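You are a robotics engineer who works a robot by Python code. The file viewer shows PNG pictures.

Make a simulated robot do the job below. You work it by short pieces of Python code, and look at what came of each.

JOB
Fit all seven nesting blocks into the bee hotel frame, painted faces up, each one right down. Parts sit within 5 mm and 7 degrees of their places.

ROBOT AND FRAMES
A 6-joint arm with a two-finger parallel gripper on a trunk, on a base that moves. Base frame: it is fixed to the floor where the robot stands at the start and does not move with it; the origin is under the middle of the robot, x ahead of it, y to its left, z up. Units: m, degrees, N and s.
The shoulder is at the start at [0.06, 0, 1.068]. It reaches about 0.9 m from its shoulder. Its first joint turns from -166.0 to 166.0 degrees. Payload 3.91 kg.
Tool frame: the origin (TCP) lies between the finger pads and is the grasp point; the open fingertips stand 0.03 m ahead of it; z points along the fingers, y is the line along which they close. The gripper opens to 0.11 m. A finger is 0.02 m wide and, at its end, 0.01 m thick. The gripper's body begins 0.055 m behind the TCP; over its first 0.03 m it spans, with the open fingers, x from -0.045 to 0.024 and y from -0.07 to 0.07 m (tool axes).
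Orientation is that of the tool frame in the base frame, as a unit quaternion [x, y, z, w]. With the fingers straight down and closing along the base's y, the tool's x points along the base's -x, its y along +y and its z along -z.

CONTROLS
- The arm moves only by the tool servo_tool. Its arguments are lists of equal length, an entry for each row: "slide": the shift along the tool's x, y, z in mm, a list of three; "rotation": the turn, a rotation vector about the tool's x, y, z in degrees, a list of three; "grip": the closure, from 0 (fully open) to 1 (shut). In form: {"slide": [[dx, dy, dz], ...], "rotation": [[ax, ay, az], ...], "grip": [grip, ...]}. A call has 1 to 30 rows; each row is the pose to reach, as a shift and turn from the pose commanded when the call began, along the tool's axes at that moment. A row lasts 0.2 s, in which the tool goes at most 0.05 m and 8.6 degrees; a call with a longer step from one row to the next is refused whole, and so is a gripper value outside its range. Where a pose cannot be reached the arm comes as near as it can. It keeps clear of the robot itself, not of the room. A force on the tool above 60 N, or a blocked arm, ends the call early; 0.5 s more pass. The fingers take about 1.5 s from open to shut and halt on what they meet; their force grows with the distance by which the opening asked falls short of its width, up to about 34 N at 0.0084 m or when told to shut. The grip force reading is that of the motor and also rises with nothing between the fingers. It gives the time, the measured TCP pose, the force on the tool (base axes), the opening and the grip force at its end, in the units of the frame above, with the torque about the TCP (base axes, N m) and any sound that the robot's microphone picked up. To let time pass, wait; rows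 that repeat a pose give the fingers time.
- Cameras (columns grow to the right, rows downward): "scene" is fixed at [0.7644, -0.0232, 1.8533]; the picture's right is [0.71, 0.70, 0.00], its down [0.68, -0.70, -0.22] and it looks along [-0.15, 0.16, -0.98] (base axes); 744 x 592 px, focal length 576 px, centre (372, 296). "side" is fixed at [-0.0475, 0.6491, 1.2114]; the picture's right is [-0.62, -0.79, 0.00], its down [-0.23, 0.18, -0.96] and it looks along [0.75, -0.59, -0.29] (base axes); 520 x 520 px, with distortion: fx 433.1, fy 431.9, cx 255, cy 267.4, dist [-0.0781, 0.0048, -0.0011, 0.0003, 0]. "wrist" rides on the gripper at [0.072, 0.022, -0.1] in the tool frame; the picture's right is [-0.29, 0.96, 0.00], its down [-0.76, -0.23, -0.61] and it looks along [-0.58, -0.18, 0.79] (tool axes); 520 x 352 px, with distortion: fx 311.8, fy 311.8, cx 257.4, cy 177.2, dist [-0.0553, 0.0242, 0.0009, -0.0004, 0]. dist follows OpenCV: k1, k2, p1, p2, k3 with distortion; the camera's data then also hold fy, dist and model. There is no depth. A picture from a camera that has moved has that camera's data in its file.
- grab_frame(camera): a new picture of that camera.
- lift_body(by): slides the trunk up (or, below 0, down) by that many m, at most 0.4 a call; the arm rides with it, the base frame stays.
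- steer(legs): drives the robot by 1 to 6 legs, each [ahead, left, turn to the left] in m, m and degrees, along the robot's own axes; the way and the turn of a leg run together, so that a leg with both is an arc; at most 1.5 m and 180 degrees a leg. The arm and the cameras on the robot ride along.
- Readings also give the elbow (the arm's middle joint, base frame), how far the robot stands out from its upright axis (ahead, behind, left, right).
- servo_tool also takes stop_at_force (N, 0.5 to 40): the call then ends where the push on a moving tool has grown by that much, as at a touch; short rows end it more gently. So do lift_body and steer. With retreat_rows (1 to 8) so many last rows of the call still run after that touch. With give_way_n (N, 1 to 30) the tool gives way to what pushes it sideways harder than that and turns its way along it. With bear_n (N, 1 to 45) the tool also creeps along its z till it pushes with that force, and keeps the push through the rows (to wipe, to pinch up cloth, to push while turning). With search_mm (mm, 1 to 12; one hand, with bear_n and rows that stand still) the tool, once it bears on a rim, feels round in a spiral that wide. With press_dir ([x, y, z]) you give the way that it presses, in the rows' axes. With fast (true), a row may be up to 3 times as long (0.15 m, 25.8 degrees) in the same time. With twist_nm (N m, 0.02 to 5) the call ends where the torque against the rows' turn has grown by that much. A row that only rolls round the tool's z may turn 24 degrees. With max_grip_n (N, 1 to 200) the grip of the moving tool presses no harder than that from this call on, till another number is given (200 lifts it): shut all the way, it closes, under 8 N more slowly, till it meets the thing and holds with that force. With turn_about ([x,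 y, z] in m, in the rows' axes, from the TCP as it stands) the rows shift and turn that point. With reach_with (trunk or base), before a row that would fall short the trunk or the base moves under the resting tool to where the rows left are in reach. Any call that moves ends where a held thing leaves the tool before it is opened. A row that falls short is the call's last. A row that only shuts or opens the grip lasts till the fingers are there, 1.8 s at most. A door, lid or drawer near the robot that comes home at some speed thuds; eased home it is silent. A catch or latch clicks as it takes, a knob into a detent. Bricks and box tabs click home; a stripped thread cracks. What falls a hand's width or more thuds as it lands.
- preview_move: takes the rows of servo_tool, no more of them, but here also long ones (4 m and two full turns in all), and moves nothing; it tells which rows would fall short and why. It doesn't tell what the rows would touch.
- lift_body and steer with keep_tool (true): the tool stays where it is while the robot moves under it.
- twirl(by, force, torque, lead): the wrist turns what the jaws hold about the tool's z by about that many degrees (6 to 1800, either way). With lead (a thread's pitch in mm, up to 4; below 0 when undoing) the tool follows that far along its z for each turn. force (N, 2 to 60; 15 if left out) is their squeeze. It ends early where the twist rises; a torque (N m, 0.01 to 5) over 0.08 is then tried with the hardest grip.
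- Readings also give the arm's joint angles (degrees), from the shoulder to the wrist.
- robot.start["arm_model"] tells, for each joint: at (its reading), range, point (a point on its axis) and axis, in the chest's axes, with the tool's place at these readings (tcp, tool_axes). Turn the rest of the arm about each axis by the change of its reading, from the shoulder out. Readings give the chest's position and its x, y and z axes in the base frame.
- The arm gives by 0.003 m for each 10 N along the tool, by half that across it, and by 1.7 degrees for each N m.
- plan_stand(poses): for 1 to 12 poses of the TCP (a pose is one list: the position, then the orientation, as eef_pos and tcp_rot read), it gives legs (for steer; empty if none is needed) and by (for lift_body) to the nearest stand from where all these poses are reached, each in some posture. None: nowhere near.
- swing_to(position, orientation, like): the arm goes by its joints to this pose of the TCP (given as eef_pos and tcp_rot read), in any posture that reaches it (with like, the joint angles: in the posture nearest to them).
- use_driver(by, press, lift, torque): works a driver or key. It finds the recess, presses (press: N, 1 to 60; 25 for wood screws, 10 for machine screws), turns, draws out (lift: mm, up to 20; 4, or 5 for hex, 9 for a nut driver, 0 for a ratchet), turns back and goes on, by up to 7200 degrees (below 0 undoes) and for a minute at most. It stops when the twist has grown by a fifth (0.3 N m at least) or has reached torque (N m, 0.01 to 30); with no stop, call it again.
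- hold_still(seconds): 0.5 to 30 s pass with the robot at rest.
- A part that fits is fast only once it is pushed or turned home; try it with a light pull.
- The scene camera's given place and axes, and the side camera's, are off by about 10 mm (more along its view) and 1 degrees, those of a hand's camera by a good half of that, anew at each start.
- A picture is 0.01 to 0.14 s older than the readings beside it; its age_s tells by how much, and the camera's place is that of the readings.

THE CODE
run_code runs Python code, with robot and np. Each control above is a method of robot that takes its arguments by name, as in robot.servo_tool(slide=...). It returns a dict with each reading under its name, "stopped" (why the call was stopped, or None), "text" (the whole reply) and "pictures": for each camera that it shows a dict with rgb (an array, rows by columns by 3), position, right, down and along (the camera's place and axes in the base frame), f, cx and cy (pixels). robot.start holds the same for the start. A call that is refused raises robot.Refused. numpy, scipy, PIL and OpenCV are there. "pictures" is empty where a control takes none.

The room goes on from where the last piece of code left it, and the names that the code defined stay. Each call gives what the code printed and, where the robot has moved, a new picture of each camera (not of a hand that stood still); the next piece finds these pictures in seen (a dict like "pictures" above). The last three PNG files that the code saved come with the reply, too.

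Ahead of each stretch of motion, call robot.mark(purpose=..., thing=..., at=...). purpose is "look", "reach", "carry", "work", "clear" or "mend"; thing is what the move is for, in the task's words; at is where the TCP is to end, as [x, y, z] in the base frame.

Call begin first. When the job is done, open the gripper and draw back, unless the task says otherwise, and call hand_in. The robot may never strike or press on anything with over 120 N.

Request:
begin()

```text
The code runs in /workdir/runs/start0.
clock: 0.0
eef_pos: [0.3979, -0.2276, 1.093]
tcp_rot: [0.0, 1.0, 0.0, 0.0]
force: [0.3, 0.0, -0.9]
wrist_torque: [0.01, -0.01, 0.02]
width: 0.1098
grasp_force: 0.1
joint angles: [34.1, 19.4, 0.0, 86.9, 0.0, 73.7, -34.1]
elbow: [0.1368, -0.0511, 1.4239]
trunk travel left (down, up): [-0.508, 0.082]
robot x, y, heading: [0.0004, -0.0052, -0.3]
stands out: [0.451, 0.296, 0.296, 0.298]
chest position: [0.0012, -0.0004, 1.0687]
chest axes: [[1.0, 0.0, -0.0004], [0.0, 1.0, 0.0], [0.0004, 0.0, 1.0]]
at 0 s; pictures: scene, wrist, side
```

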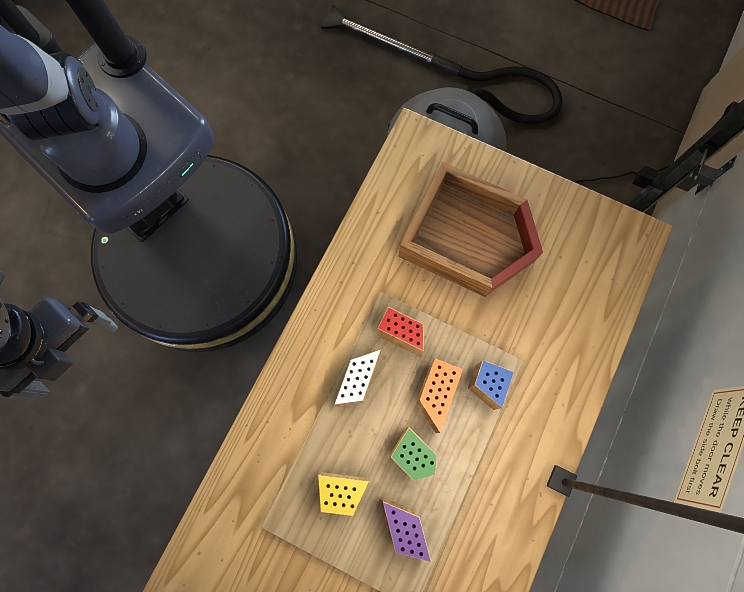

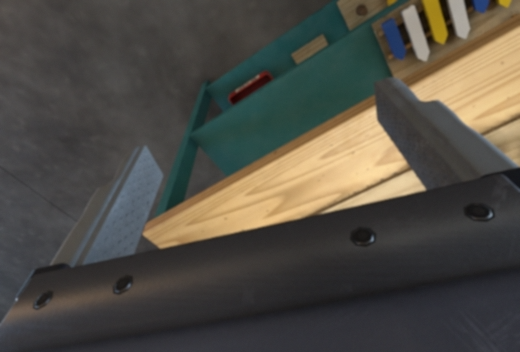

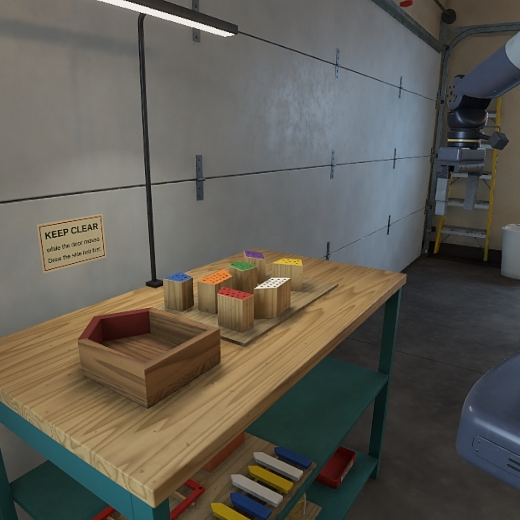

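```python
import cv2, json
from PIL import Image
st=robot.start
print(st.keys())
for k,v in st.items():
    if k not in('pictures',): print(k,v)
for c,p in st['pictures'].items():
    print(c,{k:v for k,v in p.items() if k!='rgb'})
S=st['pictures']['scene']['rgb']; D=st['pictures']['side']['rgb']
def up(img,box,s,name):
    x0,y0,x1,y1=box
    im=cv2.resize(img[y0:y1,x0:x1],None,fx=s,fy=s,interpolation=cv2.INTER_CUBIC)
    Image.fromarray(im).save(name); return im
up(S,(380,140,560,310),6,'a.png');up(S,(300,290,540,580),4,'b.png');up(D,(60,230,350,420),4,'c.png');
```

```text
dict_keys(['stopped', 'text', 'clock', 'eef_pos', 'tcp_rot', 'force', 'wrist_torque', 'width', 'grasp_force', 'joint angles', 'elbow', 'trunk travel left (down, up)', 'robot x, y, heading', 'stands out', 'chest position', 'chest axes', 'pictures', 'arm_model'])
stopped None
text clock: 0.0
eef_pos: [0.3979, -0.2276, 1.093]
tcp_rot: [0.0, 1.0, 0.0, 0.0]
force: [0.3, 0.0, -0.9]
wrist_torque: [0.01, -0.01, 0.02]
width: 0.1098
grasp_force: 0.1
joint angles: [34.1, 19.4, 0.0, 86.9, 0.0, 73.7, -34.1]
elbow: [0.1368, -0.0511, 1.4239]
trunk travel left (down, up): [-0.508, 0.082]
robot x, y, heading: [0.0004, -0.0052, -0.3]
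stands out: [0.451, 0.296, 0.296, 0.298]
chest position: [0.0012, -0.0004, 1.0687]
chest axes: [[1.0, 0.0, -0.0004], [0.0, 1.0, 0.0], [0.0004, 0.0, 1.0]]
clock 0.0
eef_pos [0.3979, -0.2276, 1.093]
tcp_rot [0.0, 1.0, 0.0, 0.0]
force [0.3, 0.0, -0.9]
wrist_torque [0.01, -0.01, 0.02]
width 0.1098
grasp_force 0.1
joint angles [34.1, 19.4, 0.0, 86.9, 0.0, 73.7, -34.1]
elbow [0.1368, -0.0511, 1.4239]
trunk travel left (down, up) [-0.508, 0.082]
robot x, y, heading [0.0004, -0.0052, -0.3]
stands out [0.451, 0.296, 0.296, 0.298]
chest position [0.0012, -0.0004, 1.0687]
chest axes [[1.0, 0.0, -0.0004], [0.0, 1.0, 0.0], [0.0004, 0.0, 1.0]]
arm_model {'at': [34.07, 19.39, 0.0, 86.93, 0.0, 73.68, -34.07], 'range': [[-164.0, 164.0], [-84.0, 118.0], [0.0, 0.0], [2.0, 152.0], [-164.0, 164.0], [-115.0, 115.0], [-172.0, 172.0]], 'point': [[0.0596, 0.0, -0.1654], [0.0596, 0.0, 0.0002], [0.0896, -0.0203, 0.1032], [0.1361, -0.0518, 0.3535], [0.2146, -0.1049, 0.2946], [0.3963, -0.2278, 0.2304], [0.3963, -0.2278, 0.1604]], 'axis': [[0.0004, 0.0, -1.0], [0.5602, 0.8283, 0.0002], [0.0, 0.0, 0.0], [0.5602, 0.8283, 0.0002], [0.7951, -0.5377, -0.2806], [0.5602, 0.8284, 0.0001], [0.0004, -0.0001, -1.0]], 'slides': [False, False, False, False, False, False, False], 'tcp': [0.3964, -0.2278, 0.0254], 'tool_axes': [[-1.0, 0.0001, -0.0004], [0.0001, 1.0, -0.0001], [0.0004, -0.0001, -1.0]]}
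scene {'position': array([ 0.7644, -0.0232,  1.8533]), 'right': array([0.7139, 0.7002, 0.    ]), 'down': array([ 0.6834, -0.6968, -0.2178]), 'along': array([-0.1525,  0.1555, -0.976 ]), 'f': 576.4, 'cx': 372.0, 'cy': 296.0, 'age_s': 0.109}
wrist {'position': array([ 0.3253, -0.2054,  1.193 ]), 'right': array([2.907e-01, 9.568e-01, 7.000e-04]), 'down': array([ 0.7595, -0.2311,  0.6081]), 'along': array([ 0.582 , -0.1762, -0.7939]), 'f': 311.8, 'cx': 257.4, 'cy': 177.2, 'fy': 311.8, 'dist': array([-0.0553,  0.0242,  0.0009, -0.0004,  0.    ]), 'model': 'radial', 'age_s': 0.112}
side {'position': array([-0.0475,  0.6491,  1.2114]), 'right': array([-0.6188, -0.7855,  0.    ]), 'down': array([-0.2278,  0.1795, -0.957 ]), 'along': array([ 0.7518, -0.5922, -0.29  ]), 'f': 433.1, 'cx': 255.0, 'cy': 267.4, 'fy': 431.9, 'dist': array([-0.0781,  0.0048, -0.0011,  0.0003,  0.    ]), 'model': 'radial', 'age_s': 0.116}
at 0 s; pictures: a.png, b.png, c.png
```

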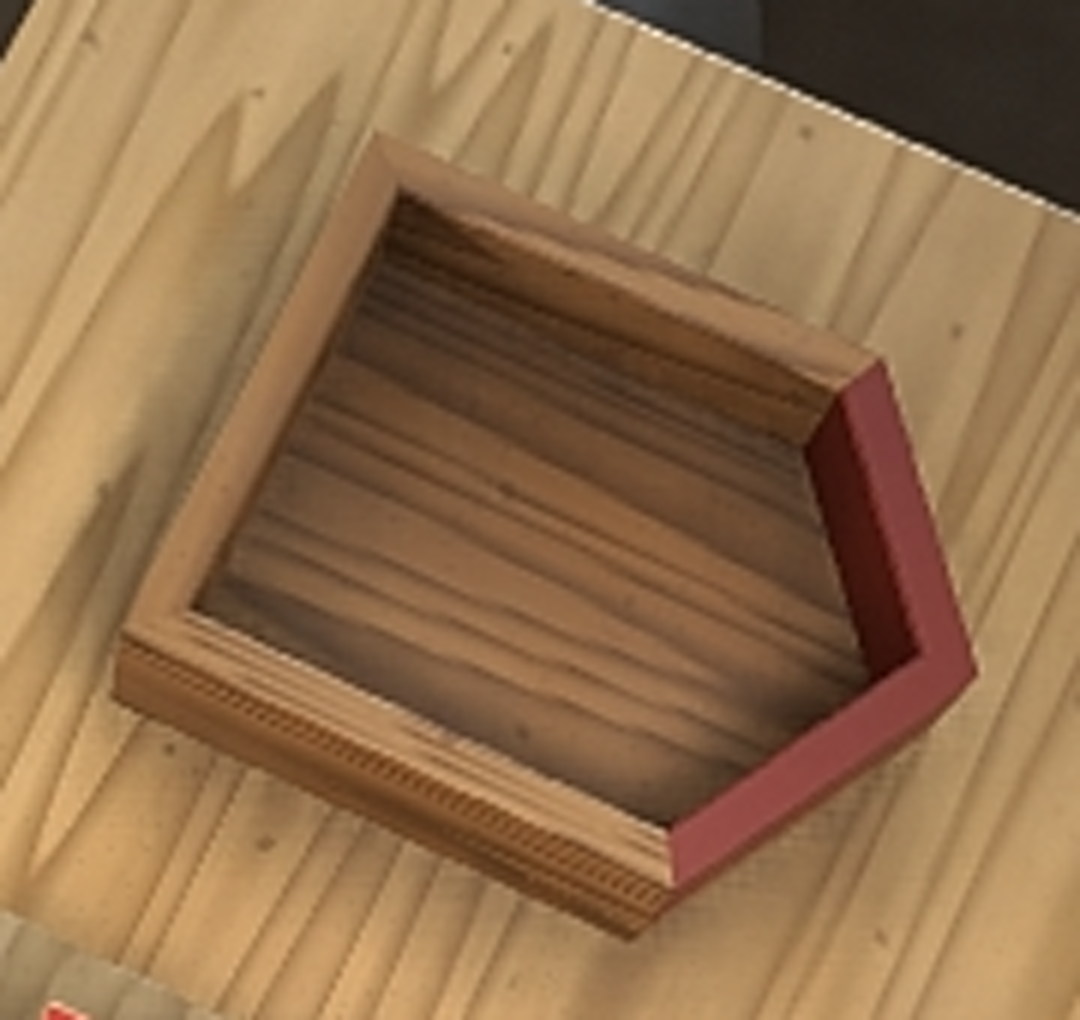

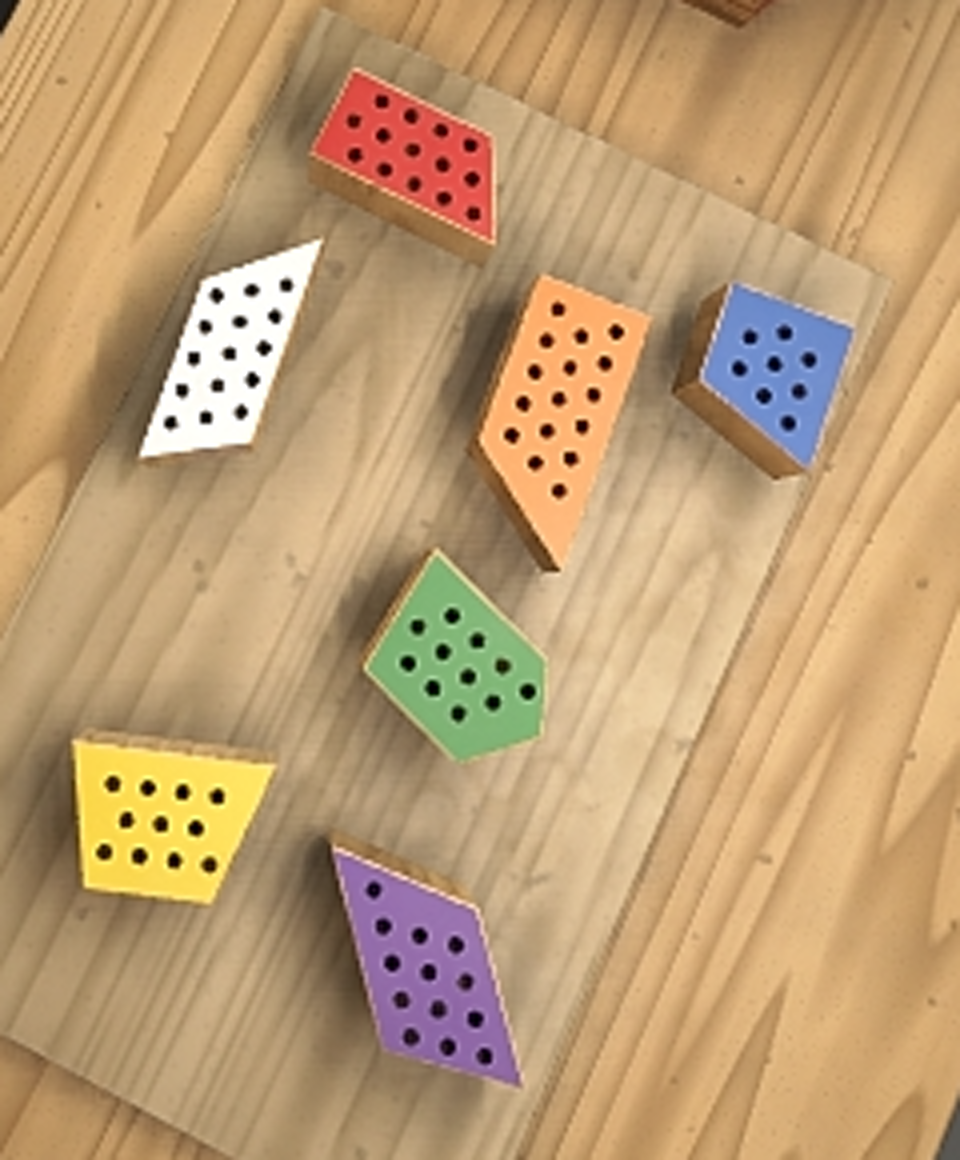

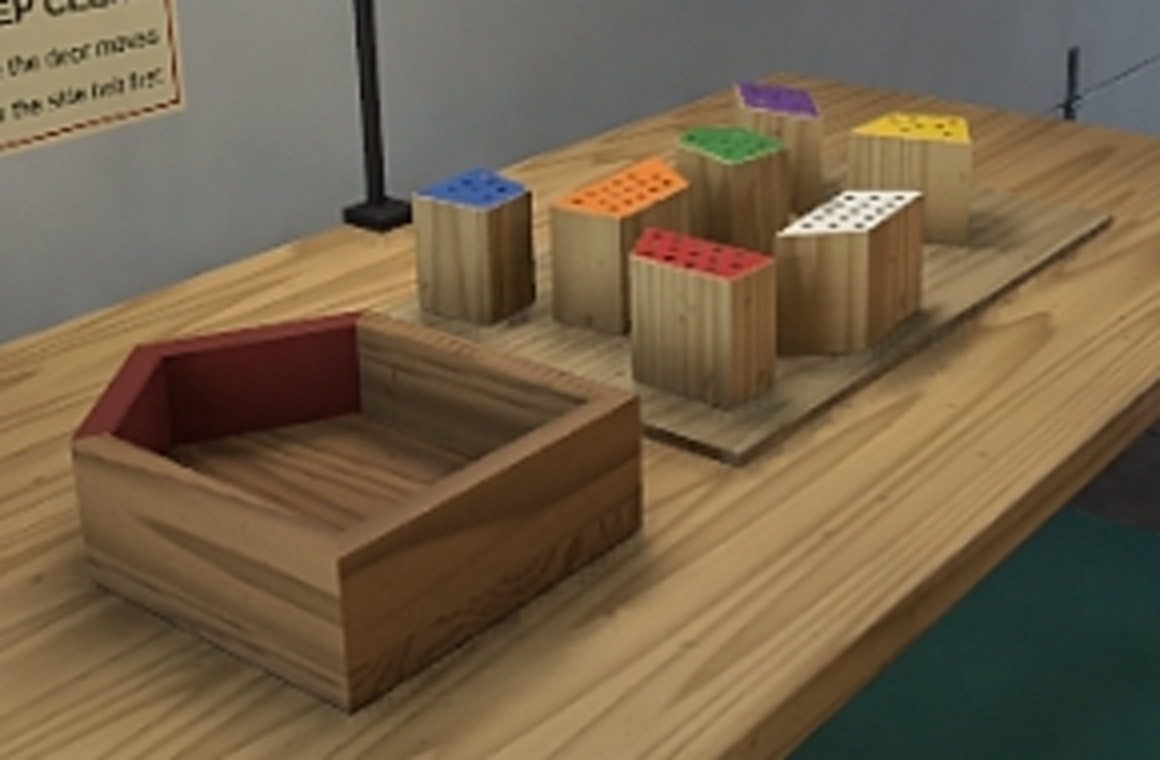

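```python
from scipy.spatial.transform import Rotation as Rot
from scipy.optimize import least_squares
def avg(cam,n=6):
    L=[robot.grab_frame(camera=cam)['pictures'][cam] for _ in range(n)]
    p=dict(L[-1]); p['rgb']=np.mean([l['rgb'].astype(float) for l in L],0); 
    print(cam,'noise',np.std(L[0]['rgb'].astype(float)-L[1]['rgb']))
    return p
PS=avg('scene');PD=avg('side');PW0=avg('wrist')
def Rm(p): return np.array([p['right'],p['down'],p['along']],float)
def Km(p): return np.array([[p['f'],0,p['cx']],[0,p.get('fy',p['f']),p['cy']],[0,0,1.]])
def ray(p,uv):
    uv=np.atleast_2d(np.array(uv,float))
    n=cv2.undistortPoints(uv.reshape(-1,1,2),Km(p),np.array(p.get('dist',np.zeros(5)),float)).reshape(-1,2)
    d=np.c_[n,np.ones(len(n))]@Rm(p)
    return d/np.linalg.norm(d,axis=1,keepdims=True)
def onz(p,uv,z):
    d=ray(p,uv); t=(z-p['position'][2])/d[:,2]
    return p['position']+d*t[:,None]
def proj(p,X):
    X=np.atleast_2d(np.array(X,float)); c=(X-p['position'])@Rm(p).T
    x=c[:,0]/c[:,2];y=c[:,1]/c[:,2]
    k1,k2,p1,p2,k3=p.get('dist',np.zeros(5))
    r2=x*x+y*y; f=1+k1*r2+k2*r2*r2+k3*r2**3
    xd=x*f+2*p1*x*y+p2*(r2+2*x*x); yd=y*f+p1*(r2+2*y*y)+2*p2*x*y
    return np.c_[p['f']*xd+p['cx'],p.get('fy',p['f'])*yd+p['cy']]
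def tri(obs):
    A=np.zeros((3,3));b=np.zeros(3)
    for p,uv in obs:
        d=ray(p,uv)[0];M=np.eye(3)-np.outer(d,d);A+=M;b+=M@p['position']
    X=np.linalg.solve(A,b)
    return X,[ (proj(p,X)[0]-uv).round(1) for p,uv in obs]
fa=lambda x,y:np.array([380+(x+.5)/6-.5,140+(y+.5)/6-.5])
fb=lambda x,y:np.array([300+(x+.5)/4-.5,290+(y+.5)/4-.5])
fc=lambda x,y:np.array([60+(x+.5)/4-.5,230+(y+.5)/4-.5])
pairs={'fo_bl':(fa(377,130),fc(340,558)),'fo_br':(fa(121,632),fc(638,394)),'fo_tl':(fa(883,358),fc(73,437)),'fo_apex':(fa(978,672),fc(138,346)),'fo_tr':(fa(673,888),fc(366,311)),
'fo_br_bot':(fa(112,695),fc(641,531)),
'red1':(fb(357,68),fc(732,281)),'red2':(fb(311,152),fc(773,258)),'red3':(fb(496,243),fc(648,228)),'red4':(fb(491,135),fc(630,256)),
'wh1':(fb(322,238),fc(778,235)),'wh2':(fb(202,281),fc(868,230)),'wh3':(fb(139,458),fc(922,192)),'wh4':(fb(251,443),fc(845,191)),
'bl1':(fb(733,283),fc(487,208)),'bl2':(fb(854,325),fc(414,193)),'bl3':(fb(809,467),fc(481,168)),'bl4':(fb(699,378),fc(530,190)),
'y1':(fb(73,740),fc(971,143)),'y2':(fb(276,765),fc(851,133)),
'board1':(fb(325,8),fc(738,455)),
'tab1':(np.array([403,108.]),np.array([154,492.]))}
for k,(a,b) in pairs.items():
    X,r=tri([(PS,a),(PD,b)]);print(k,X.round(4),r)
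```

```text
scene noise 1.0822391992164548
side noise 1.0844626236864463
wrist noise 1.4607654921497129
fo_bl [0.5252 0.4129 0.8631] [array([ 2.1, -0.7]), array([2.5, 0.4])]
fo_br [0.5808 0.2379 0.8643] [array([ 1.1, -0.2]), array([1.1, 0.1])]
fo_tl [0.687  0.4659 0.8669] [array([ 2.8, -1.4]), array([3.1, 0.8])]
fo_apex [0.7723 0.4089 0.8675] [array([ 2.2, -1. ]), array([2.1, 0.5])]
fo_tr [0.7514 0.2954 0.8657] [array([ 1.6, -0.5]), array([1.4, 0.3])]
fo_br_bot [0.5797 0.2395 0.7921] [array([ 0.9, -0.2]), array([0.9, 0. ])]
red1 [0.6454 0.1382 0.8784] [array([-0.6,  0.1]), array([-0.5, -0. ])]
red2 [0.6577 0.0992 0.8788] [array([ 0.2, -0. ]), array([ 0.1, -0. ])]
red3 [0.7409 0.126  0.8791] [array([ 0.1, -0. ]), array([ 0., -0.])]
red4 [0.708  0.159  0.8789] [array([ 0.6, -0.1]), array([0.5, 0. ])]
wh1 [0.6861 0.075  0.879 ] [array([-0.6,  0.1]), array([-0.4, -0. ])]
wh2 [0.6627 0.0268 0.8779] [array([-0.3,  0. ]), array([-0.3, -0. ])]
wh3 [ 0.6954 -0.0443  0.8781] [array([-0.9,  0.1]), array([-0.6,  0. ])]
wh4 [ 0.7246 -0.0072  0.8788] [array([-0.7,  0.1]), array([-0.5, -0. ])]
bl1 [0.8243 0.184  0.8811] [array([ 0.5, -0.1]), array([0.4, 0.1])]
bl2 [0.8726 0.2067 0.8824] [array([ 0.9, -0.3]), array([0.6, 0.1])]
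bl3 [0.8974 0.1487 0.8813] [array([ 0.1, -0. ]), array([ 0., -0.])]
bl4 [0.8409 0.1448 0.8801] [array([ 0.6, -0.1]), array([0.4, 0. ])]
y1 [ 0.7554 -0.1431  0.8773] [array([-1.6,  0.1]), array([-1.,  0.])]
y2 [ 0.821  -0.0924  0.8786] [array([-1.6,  0.2]), array([-1., -0.])]
board1 [0.6059 0.1628 0.7989] [array([ 0.2, -0. ]), array([ 0.2, -0. ])]
tab1 [0.3671 0.4799 0.7804] [array([ 2.4, -0.8]), array([4. , 0.3])]
at 0 s; pictures: none, as the robot has not moved
```

```python
poly0={'red':[(357,68),(311,152),(496,243),(491,135)],
'white':[(322,238),(202,281),(139,458),(251,443)],
'orange':[(542,274),(479,441),(558,570),(650,317)],
'blue':[(733,283),(699,378),(809,467),(854,325)],
'green':[(437,548),(366,667),(460,763),(541,736),(546,659)],
'yellow':[(73,740),(85,887),(210,905),(276,765)],
'purple':[(331,845),(383,1051),(522,1087),(479,909)]}
pix={k:np.array([fb(*q) for q in v]) for k,v in poly0.items()}
pix_in=np.array([fa(*q) for q in [(401,187),(190,612),(668,830),(920,653),(841,394)]])
pix_out=np.array([fa(*q) for q in [(377,130),(121,632),(673,888),(978,672),(883,358)]])
def desc(P):
    P=np.array(P)[:,:2];n=len(P);E=np.roll(P,-1,0)-P
    L=np.linalg.norm(E,axis=1);a=np.degrees(np.arctan2(E[:,1],E[:,0]))
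    ang=180-((a-np.roll(a,1)+180)%360-180)
    A=.5*np.sum(P[:,0]*np.roll(P[:,1],-1)-P[:,1]*np.roll(P[:,0],-1))
    return 'L',(L*1e3).round(1),'ang',ang.round(1),'dir',a.round(1),'A',round(A*1e6)
for k,v in pix.items(): print(k,*desc(onz(PS,v,.879)), onz(PS,v,.879).mean(0).round(3))
print(*desc(onz(PS,pix_in,.865)));print(*desc(onz(PS,pix_out,.865)))
def rect(p,z,x0,x1,y0,y1,s):
    # image: up=+x, left=+y
    xs=np.arange(x1,x0,-1/s);ys=np.arange(y1,y0,-1/s)
    Y,X=np.meshgrid(ys,xs)
    uv=proj(p,np.c_[X.ravel(),Y.ravel(),np.full(X.size,z)]).astype(np.float32)
    im=cv2.remap(p['rgb'].astype(np.float32),uv[:,0].reshape(X.shape),uv[:,1].reshape(X.shape),cv2.INTER_CUBIC)
    return np.clip(im,0,255).astype(np.uint8)
Image.fromarray(rect(PS,.879,.45,1.05,-.25,.52,1600)).save('a.png')
```

```text
red L [41.7 87.6 46.4 64.3] ang [ 91.4  88.   62.  118.6] dir [ -74.1   18.   136.  -162.7] A 3136 [0.688 0.13  0.879]
white L [53.9 77.9 46.9 90.7] ang [ 51.  128.9  63.3 116.7] dir [-115.8  -64.7   52.   115.3] A 3534 [0.693 0.013 0.879]
orange L [ 74.9  61.  111.6  48.6] ang [ 89.9 127.   52.9  90.2] dir [ -67.4  -14.4  112.7 -157.5] A 4536 [0.804 0.096 0.879]
blue L [42.8 57.4 62.6 53.2] ang [ 92.4 107.8  70.8  89. ] dir [ -67.4    4.8  114.1 -155. ] A 2837 [0.859 0.171 0.879]
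green L [55.8 53.1 34.6 30.2 62.2] ang [ 76.8 102.7 117.6 112.8 130. ] dir [-77.6  -0.3  62.  129.2 179.2] A 3607 [ 0.854 -0.01   0.879]
yellow L [56.6 50.5 59.5 82.8] ang [ 77.3 103.8 108.5  70.5] dir [ -39.5   36.7  108.3 -142.3] A 3710 [ 0.805 -0.139  0.879]
purple L [79.6 56.  67.8 63.7] ang [ 53.  118.3  63.  125.7] dir [ -30.9   30.8  147.8 -157.9] A 3718 [ 0.921 -0.104  0.879]
L [152.4 155.3  94.8  84.2 148. ] ang [ 88.9  89.6 119.3 112.  130.2] dir [ -71.6   18.8   79.5  147.5 -162.8] A 26497
L [181.1 179.5 114.8 102.1 169.4] ang [ 90.2  89.5 118.8 112.5 129. ] dir [ -72.    18.5   79.6  147.2 -161.8] A 36930
at 0 s; pictures: a.png
```

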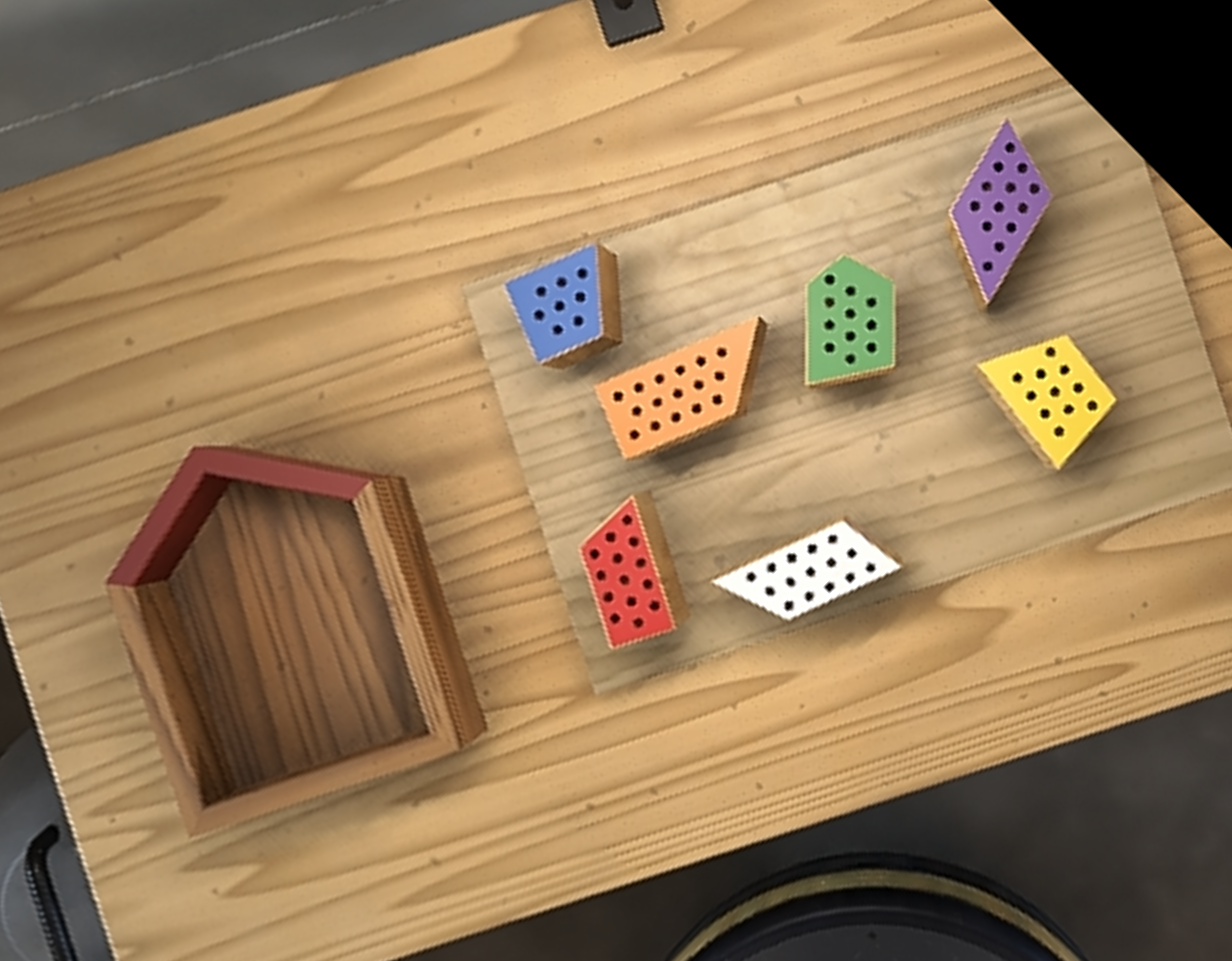

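```python
e=onz(PS,[(403,108),(143,591)],.785);print(e, np.degrees(np.arctan2(*(e[1]-e[0])[[1,0]])))
th=np.radians(18.0);nV=np.array([np.cos(th),np.sin(th),0]);nU=np.array([np.sin(th),-np.cos(th),0])
print('edge v',e@nV,'u',e@nU)
print('table far corner',onz(PD,[(406,274)],.785)@np.c_[nU,nV])
X,r=tri([(PS,np.array([566,483.])),(PD,np.array([154,282.]))]);print('lamp foot',X,r,X@nU,X@nV)
d=ray(PD,[(141,15)])[0];t=np.linalg.norm((X-PD['position'])[:2])/np.linalg.norm(d[:2]);print('lamp top',PD['position']+d*t)
# frame floor: vertical inner edges
for top,bot,s in [((357,318),(359,411),pix_in[2]),((163,358),(172,443),pix_in[3])]:
    X,r=tri([(PS,s),(PD,fc(*top))]);d=ray(PD,fc(*bot))[0];t=np.linalg.norm((X-PD['position'])[:2])/np.linalg.norm(d[:2]);print(X,PD['position']+d*t)
for top,bot,s in [((732,281),(730,408),fb(357,68)),((868,230),(866,351),fb(202,281)),((487,208),(490,323),fb(733,283)),((340,558),(351,712),fa(377,130))]:
    X,r=tri([(PS,s),(PD,fc(*top))]);d=ray(PD,fc(*bot))[0];t=np.linalg.norm((X-PD['position'])[:2])/np.linalg.norm(d[:2]);print(X,PD['position']+d*t)
u8=lambda a:np.clip(a,0,255).astype(np.uint8)
up(u8(PD['rgb']*1.5),(400,20,520,260),5,'a.png');up(u8(PS['rgb']*1.6),(0,0,330,420),3,'b.png');up(u8(PW0['rgb']*1.3),(0,0,520,352),2.5,'c.png');
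```

```text
[[ 0.36656915  0.473112    0.785     ]
 [ 0.67955687 -0.49405635  0.785     ]] -72.06777333914937
edge v [0.49482763 0.49362518] u [-0.33668016  0.67987013]
table far corner [[0.74888105 0.48678663]]
lamp foot [1.07438462 0.14201502 0.80447498] [array([-0.2,  0. ]), array([-0.1, -0. ])] 0.1969387965608567 1.0656855499584554
lamp top [1.07089134 0.13435628 1.51526766]
[0.73867559 0.30643415 0.86865207] [0.74092307 0.3116374  0.81678938]
[0.75609378 0.40221558 0.86492407] [0.75734994 0.40634197 0.81993918]
[0.64535399 0.13822365 0.87840179] [0.64574142 0.1387495  0.80405305]
[0.66274802 0.0268086  0.8779336 ] [0.66240486 0.02641716 0.80199241]
[0.82430509 0.18397945 0.88105665] [0.82562625 0.1864643  0.80749882]
[0.52522321 0.41292927 0.86312494] [0.52724303 0.41788809 0.79359334]
at 0 s; pictures: a.png, b.png, c.png
```

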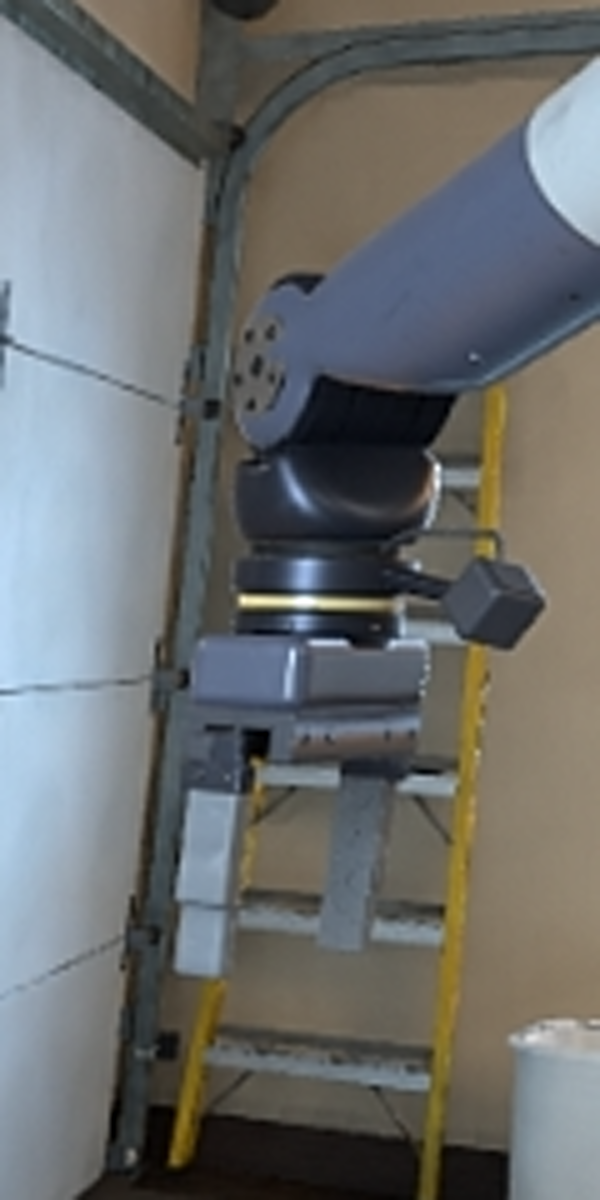

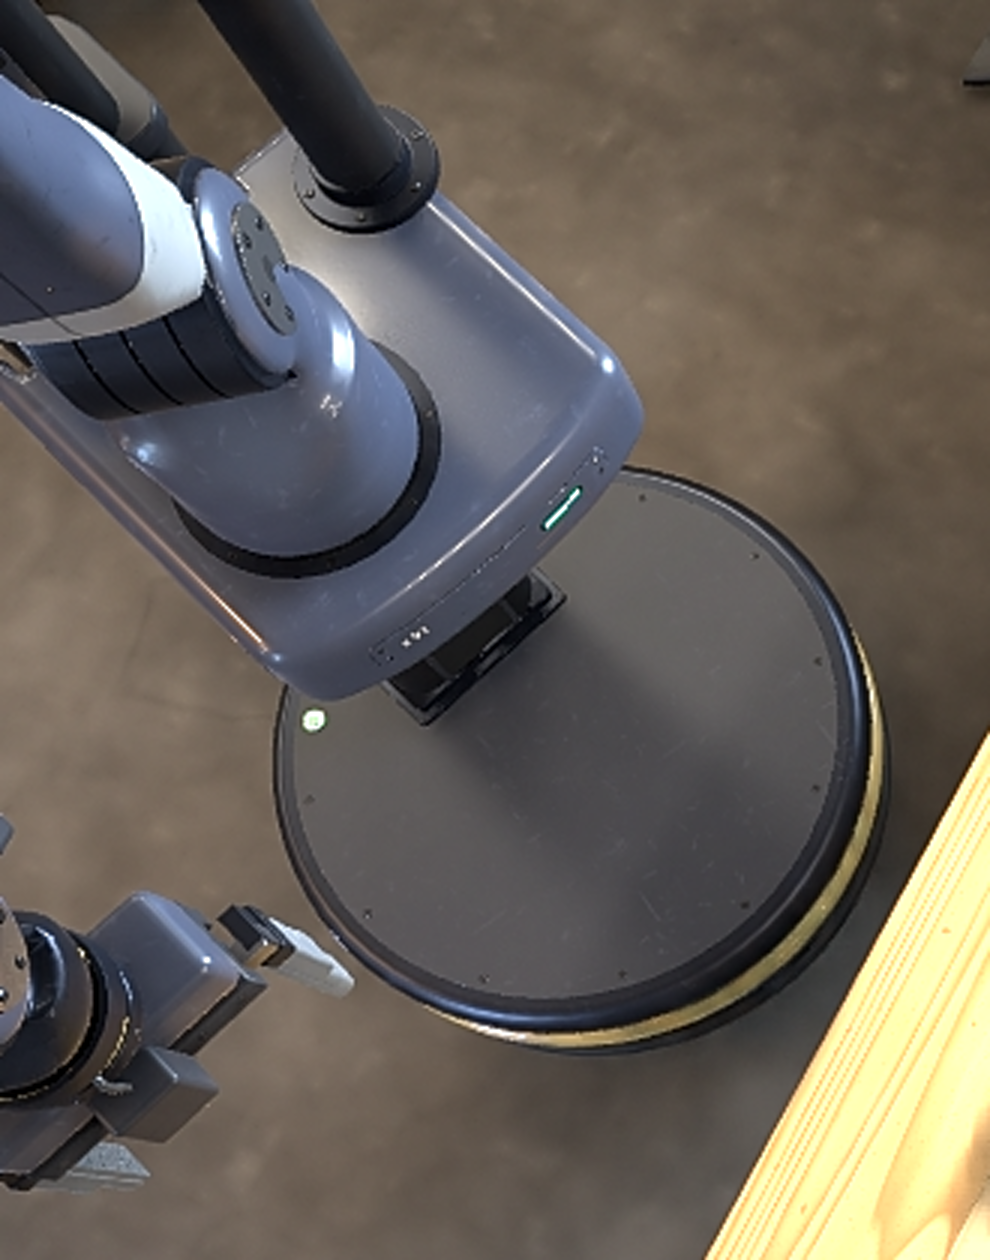

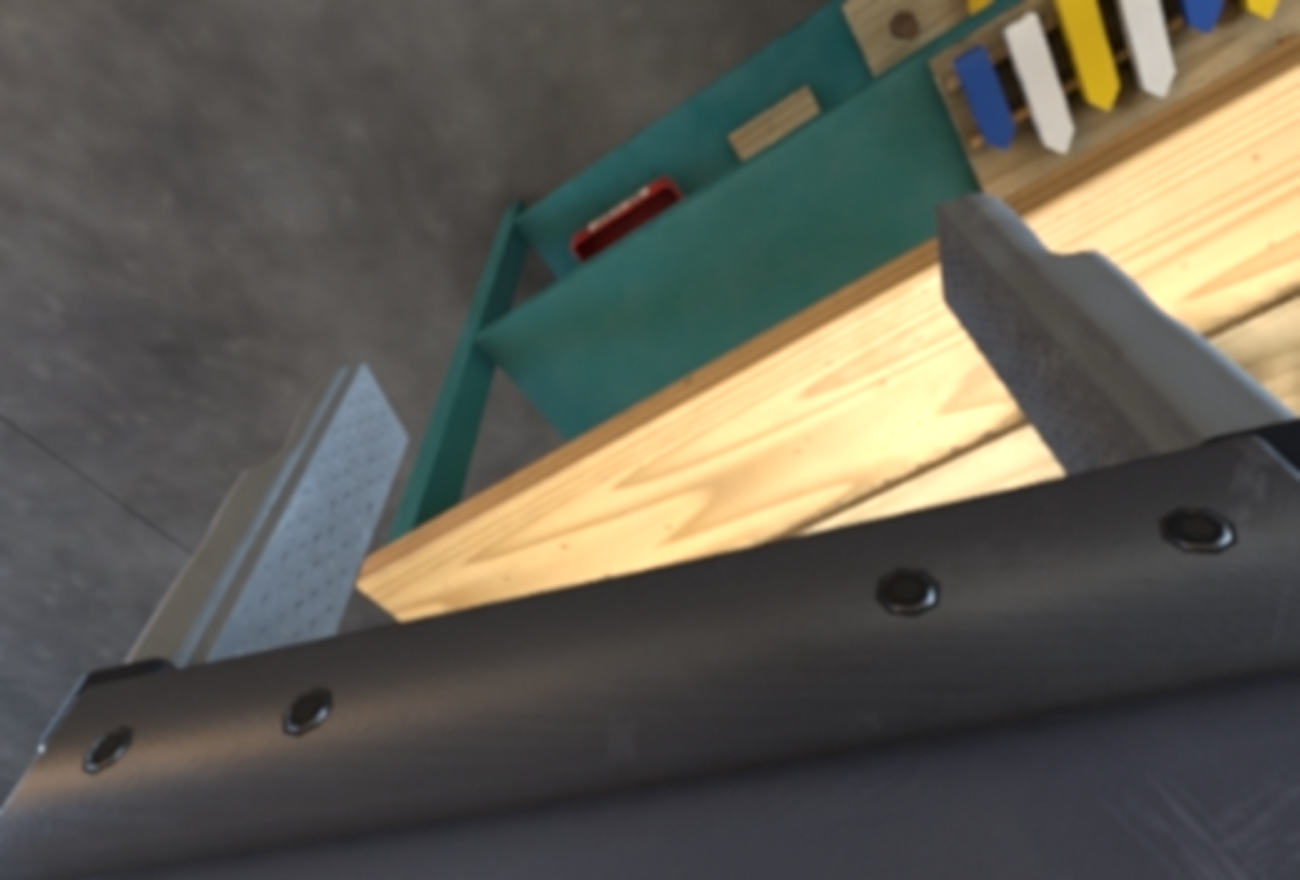

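```python
for a,b in [((478/2.5,340/2.5),(388,375)),((358/2.5,584/2.5),(406,274)),((517/2.5,215/2.5),(377,459))]:
    X,r=tri([(PW0,np.array(a)),(PD,np.array(b,float))]);print(X.round(3),r,'u,v',(X@nU).round(3),(X@nV).round(3))
B=.16*nU+.17*nV; sh=B+.06*nV+[0,0,1.068]
print(B)
for k,v in pix.items():
    c=onz(PS,v,.879).mean(0);c[2]=1.19;print(k,np.linalg.norm(c-sh).round(3))
for c in onz(PS,pix_in,.865):
    c[2]=1.19;print(np.linalg.norm(c-sh).round(3))
t=np.radians(18);M=np.array([[np.sin(t),-(1-np.cos(t))],[1-np.cos(t),np.sin(t)]])/t
leg=np.linalg.solve(M,B[:2]);print(leg)
```

```text
[ 0.688 -0.509  0.433] [array([-0.3, -0.3]), array([-0.3, -0.2])] u,v 0.697 0.497
[ 0.682 -0.54   0.793] [array([-0.4, -0.6]), array([-0.4, -0.3])] u,v 0.724 0.482
[ 0.686 -0.508  0.074] [array([0.7, 0.7]), array([0.9, 0.4])] u,v 0.695 0.496
[ 0.21112233 -0.09963615  0.        ]
red 0.486
white 0.452
orange 0.578
blue 0.653
green 0.603
yellow 0.554
purple 0.664
0.567
0.481
0.62
0.694
0.68
[ 0.19373224 -0.13197835]
at 0 s; pictures: none, as the robot has not moved
```

```python
B=.155*nU+.16*nV;leg=np.linalg.solve(M,B[:2])
at=B+.398*nV+.228*nU+[0,0,1.093]
robot.mark(purpose='reach',thing='red nesting block',at=at.round(3).tolist())
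r=robot.steer(legs=[[float(leg[0]),float(leg[1]),18.0]]);print(r['text'])
```

```text
clock: 2.0
eef_pos: [0.6489, -0.1959, 1.0928]
tcp_rot: [-0.155, 0.988, -0.001, -0.001]
force: [0.1, -0.2, -0.7]
wrist_torque: [0.03, 0.01, -0.01]
width: 0.1098
grasp_force: 0.1
joint angles: [34.1, 19.4, 0.0, 86.9, 0.0, 73.7, -34.1]
elbow: [0.3457, -0.1051, 1.4227]
trunk travel left (down, up): [-0.508, 0.082]
robot x, y, heading: [0.2017, -0.099, 17.7]
stands out: [0.451, 0.296, 0.296, 0.298]
chest position: [0.2015, -0.0978, 1.0685]
chest axes: [[0.9528, 0.3037, -0.0005], [-0.3037, 0.9528, 0.0001], [0.0005, 0.0001, 1.0]]
at 2 s; pictures: scene, wrist, side
```

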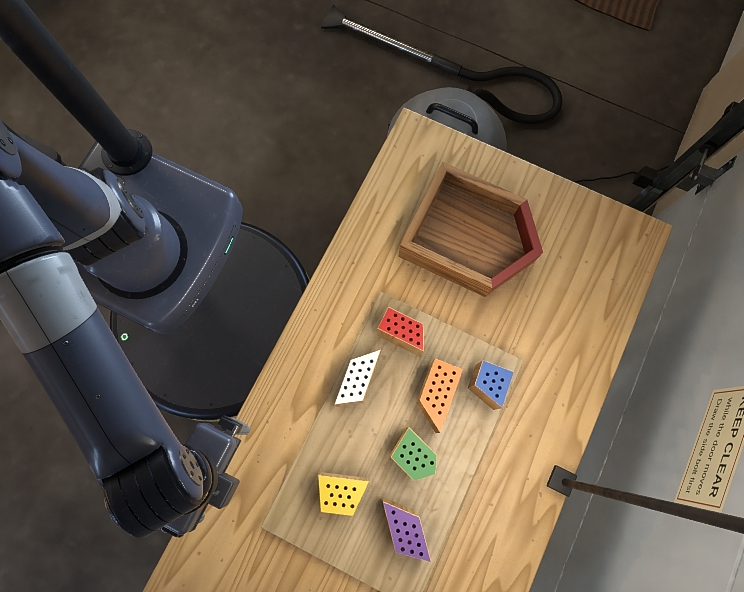

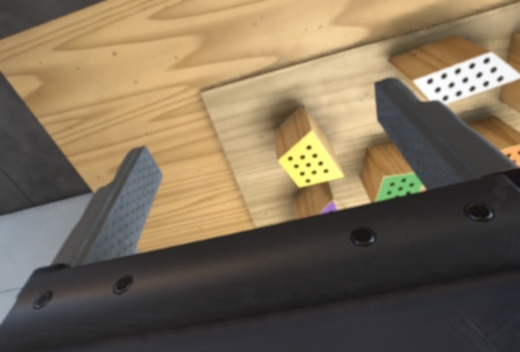

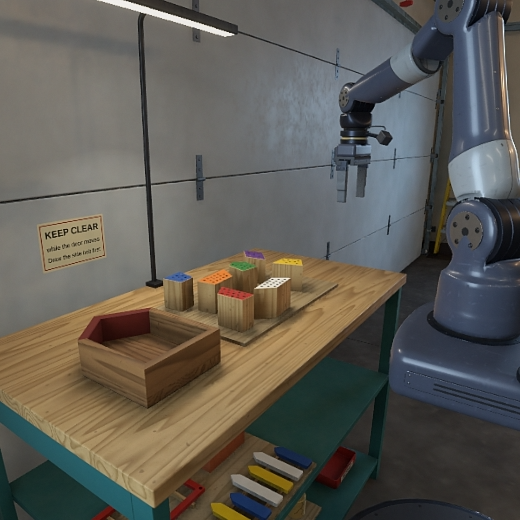

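```python
from scipy import ndimage as ndi
def avg(cam,n=4):
    Rr=[robot.grab_frame(camera=cam) for _ in range(n)]
    L=[x['pictures'][cam] for x in Rr]
    p=dict(L[-1]); p['rgb']=np.mean([l['rgb'].astype(np.float32) for l in L],0);p['cam']=cam
    p['eef']=Rr[-1].get('eef_pos');p['q']=Rr[-1].get('tcp_rot');p['j']=Rr[-1].get('joint angles')
    return p
W1=avg('wrist');S1=avg('scene',8);D1=avg('side',8)
print({k:v for k,v in W1.items() if k!='rgb'})
print(robot.grab_frame(camera='wrist')['text'])
for p,e,q in[(PW0,st['eef_pos'],st['tcp_rot']),(W1,r['eef_pos'],r['tcp_rot'])]:
    Rt=Rot.from_quat(q).as_matrix();print((p['position']-e)@Rt,'\n',Rm(p)@Rt)
def holes(p,poly,rad):
    g=p['rgb'].max(2).astype(np.float32)
    m=np.zeros(g.shape,np.uint8);cv2.fillPoly(m,[np.round(poly*16).astype(np.int32)],1,shift=4)
    m=ndi.binary_erosion(m,iterations=2)
    bg=np.percentile(g[m],65);gs=ndi.gaussian_filter(g,rad*.5)
    pk=(gs==ndi.minimum_filter(gs,size=int(rad*2)+1))&m&(gs<bg*.6)
    out=[]
    for y,x in zip(*np.nonzero(pk)):
        n=int(rad+3);Y,X=np.mgrid[y-n:y+n+1,x-n:x+n+1];c=np.array([x,y],float)
        for _ in range(4):
            w=np.clip(bg*.92-g[Y,X],0,None)*np.clip(rad+1.6-np.hypot(X-c[0],Y-c[1]),0,1)
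            c=np.array([(w*X).sum(),(w*Y).sum()])/w.sum()
        out.append(c)
    return np.array(out)
def R2(a):
    a=np.radians(a);return np.array([[np.cos(a),-np.sin(a)],[np.sin(a),np.cos(a)]])
yaw0=dict(red=18,white=115.3,orange=-67.4,blue=-67,green=-.3,yellow=-142.3,purple=-31.3)
HS={}
for k in pix:
    HS[k]=holes(PS,pix[k],1.9);X=onz(PS,HS[k],.879)[:,:2]
    L=(X-X.mean(0))@R2(yaw0[k])*1e3
    o=np.lexsort((L[:,0],np.round(L[:,1]/11)));HS[k]=HS[k][o]
    print(k,len(L),L[o].round(1).tolist())
```

```text
{'position': array([ 0.5737, -0.1948,  1.1924]), 'right': array([-1.320e-02,  9.999e-01, -7.000e-04]), 'down': array([0.7938, 0.0109, 0.6081]), 'along': array([ 0.6081,  0.0075, -0.7939]), 'f': 311.8, 'cx': 257.4, 'cy': 177.2, 'fy': 311.8, 'dist': array([-0.0553,  0.0242,  0.0009, -0.0004,  0.    ]), 'model': 'radial', 'age_s': 0.111, 'cam': 'wrist', 'eef': None, 'q': None, 'j': None}
taken
[ 0.0726  0.0222 -0.1   ] 
 [[-2.907e-01  9.568e-01 -7.000e-04]
 [-7.595e-01 -2.311e-01 -6.081e-01]
 [-5.820e-01 -1.762e-01  7.939e-01]]
[ 0.07147791  0.02390972 -0.09947685] 
 [[-0.29363079  0.95590442 -0.0015634 ]
 [-0.75761082 -0.23372168 -0.60944473]
 [-0.58299581 -0.17775616  0.79286676]]
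red 14 [[-23.6, -12.0], [-9.6, -12.1], [4.5, -12.1], [18.4, -12.0], [32.5, -12.3], [-30.6, 1.0], [-16.6, 1.0], [-2.5, 0.9], [11.7, 0.9], [25.6, 0.9], [-23.6, 14.1], [-9.6, 13.9], [4.7, 14.0], [18.7, 13.8]]
white 15 [[-21.2, -12.9], [-7.1, -13.0], [6.9, -13.2], [21.0, -13.2], [34.9, -13.4], [-28.2, 0.2], [-14.2, -0.0], [0.0, -0.3], [14.0, 0.0], [28.1, -0.3], [-35.0, 13.3], [-20.9, 13.4], [-6.8, 13.2], [7.3, 13.1], [21.2, 13.0]]
orange 16 [[-32.8, -14.0], [-18.7, -13.9], [-4.7, -13.9], [9.3, -13.9], [23.4, -13.7], [-25.8, -1.0], [-11.8, -0.9], [2.1, -0.7], [16.2, -0.7], [30.3, -0.6], [-33.0, 12.0], [-19.0, 12.1], [-5.0, 12.2], [9.0, 12.2], [23.2, 12.3], [37.3, 12.5]]
blue 8 [[-9.6, -14.8], [4.4, -14.7], [-16.6, -1.9], [-2.7, -1.6], [11.4, -1.5], [-9.7, 11.3], [4.3, 11.6], [18.4, 11.6]]
green 11 [[-16.6, -14.4], [-2.6, -14.3], [11.6, -14.2], [-23.8, -1.3], [-9.6, -1.2], [4.5, -1.1], [18.6, -1.2], [-16.8, 11.8], [-2.7, 11.9], [11.6, 11.9], [25.7, 12.0]]
yellow 11 [[-21.1, -13.2], [-7.0, -13.2], [7.1, -13.1], [21.3, -13.0], [-14.1, -0.1], [0.1, 0.0], [14.0, 0.1], [-21.2, 13.1], [-7.1, 13.1], [7.0, 13.1], [21.2, 13.2]]
purple 13 [[-39.2, -12.3], [-25.0, -12.1], [-10.8, -12.3], [3.4, -12.2], [17.5, -12.0], [-18.0, 1.0], [-3.9, 0.9], [10.4, 1.0], [24.6, 1.1], [-11.1, 14.1], [3.2, 14.2], [17.4, 14.3], [31.5, 14.3]]
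at 2 s; pictures: none, as the robot has not moved
```

```python
LAT={};POSE={}
def fit2(A,Bp):
    ca,cb=A.mean(0),Bp.mean(0);H=(A-ca).T@(Bp-cb);a=np.degrees(np.arctan2(H[0,1]-H[1,0],H[0,0]+H[1,1]))
    return np.r_[cb-R2(a)@ca,a]
for k in pix:
    X=onz(PS,HS[k],.879)[:,:2];L=(X-X[0])@R2(yaw0[k])*1e3
    L=np.round(L/[7.03,13.07])*[7,13];L=(L-L.mean(0))/1e3;LAT[k]=L
    POSE[k]=fit2(L,X);res=X-(L@R2(POSE[k][2]).T+POSE[k][:2])
    print(k,POSE[k].round(4),np.abs(res).max().round(5),'scale',(np.linalg.norm(X-X.mean(0))/np.linalg.norm(L)).round(4))
# nominal mount
Rt0=Rot.from_quat([0,1,0,0]).as_matrix()
Mn=Rot.from_matrix(np.array([[-.2907,.9568,0],[-.7595,-.2311,-.6081],[-.5820,-.1762,.7939]])).as_matrix();tn=np.array([.072,.022,-.1])
def mkcam(p,pos,Rc):
    q=dict(p);q['position']=np.array(pos);q['right'],q['down'],q['along']=Rc;return q
CT=mkcam(W1,tn,Mn)
tips=np.array([[.01,-.0549,.03],[-.01,-.0549,.03],[.01,.0549,.03],[-.01,.0549,.03],[.01,.0649,.03]])
print(proj(CT,tips)*2.5+.75)
def show(p,name,pts=(),polys=(),box=None,s=2.5,gain=1.):
    h,w=p['rgb'].shape[:2];x0,y0,x1,y1=box or (0,0,w,h)
    im=u8(cv2.resize(np.asarray(p['rgb'][y0:y1,x0:x1],np.float32)*gain,None,fx=s,fy=s,interpolation=cv2.INTER_CUBIC)).copy()
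    T=lambda q:np.round(((np.array(q)-[x0,y0]+.5)*s-.5)*16).astype(np.int32)
    for q in pts: cv2.circle(im,tuple(int(v) for v in T(q)),24,(0,255,255),-1,cv2.LINE_AA,4)
    for q in polys: cv2.polylines(im,[T(q)],True,(0,255,0),1,cv2.LINE_AA,4)
    Image.fromarray(im).save(name)
def w3(L,pose,z): return np.c_[L@R2(pose[2]).T+pose[:2],np.full(len(L),z)]
show(W1,'a.png',np.vstack([proj(W1,w3(LAT[k],POSE[k],.879)) for k in ['yellow','white','green']]+[proj(CT,tips)]),gain=1.1)
show(W1,'b.png',box=(90,130,190,230),s=8,gain=1.2);show(W1,'c.png',box=(350,60,450,160),s=8,gain=1.2)
```

```text
red [ 0.6905  0.1299 17.8104] 0.00015 scale 1.0034
white [6.92500e-01 1.35000e-02 1.14811e+02] 0.00024 scale 1.0048
orange [  0.8041   0.0988 -67.0372] 0.00019 scale 1.0034
blue [  0.8615   0.1687 -66.4548] 0.00018 scale 1.0045
green [ 0.8497 -0.0101 -0.0865] 0.00031 scale 1.0091
yellow [ 8.05400e-01 -1.39000e-01 -1.42128e+02] 0.00026 scale 1.0092
purple [  0.9237  -0.1069 -31.019 ] 0.00047 scale 1.0123
[[362.68698444 371.95615237]
 [409.36143075 448.4895335 ]
 [929.52433398 215.67901565]
 [938.2746365  314.22382804]
 [988.09316302 200.00581788]]
at 2 s; pictures: a.png, b.png, c.png
```

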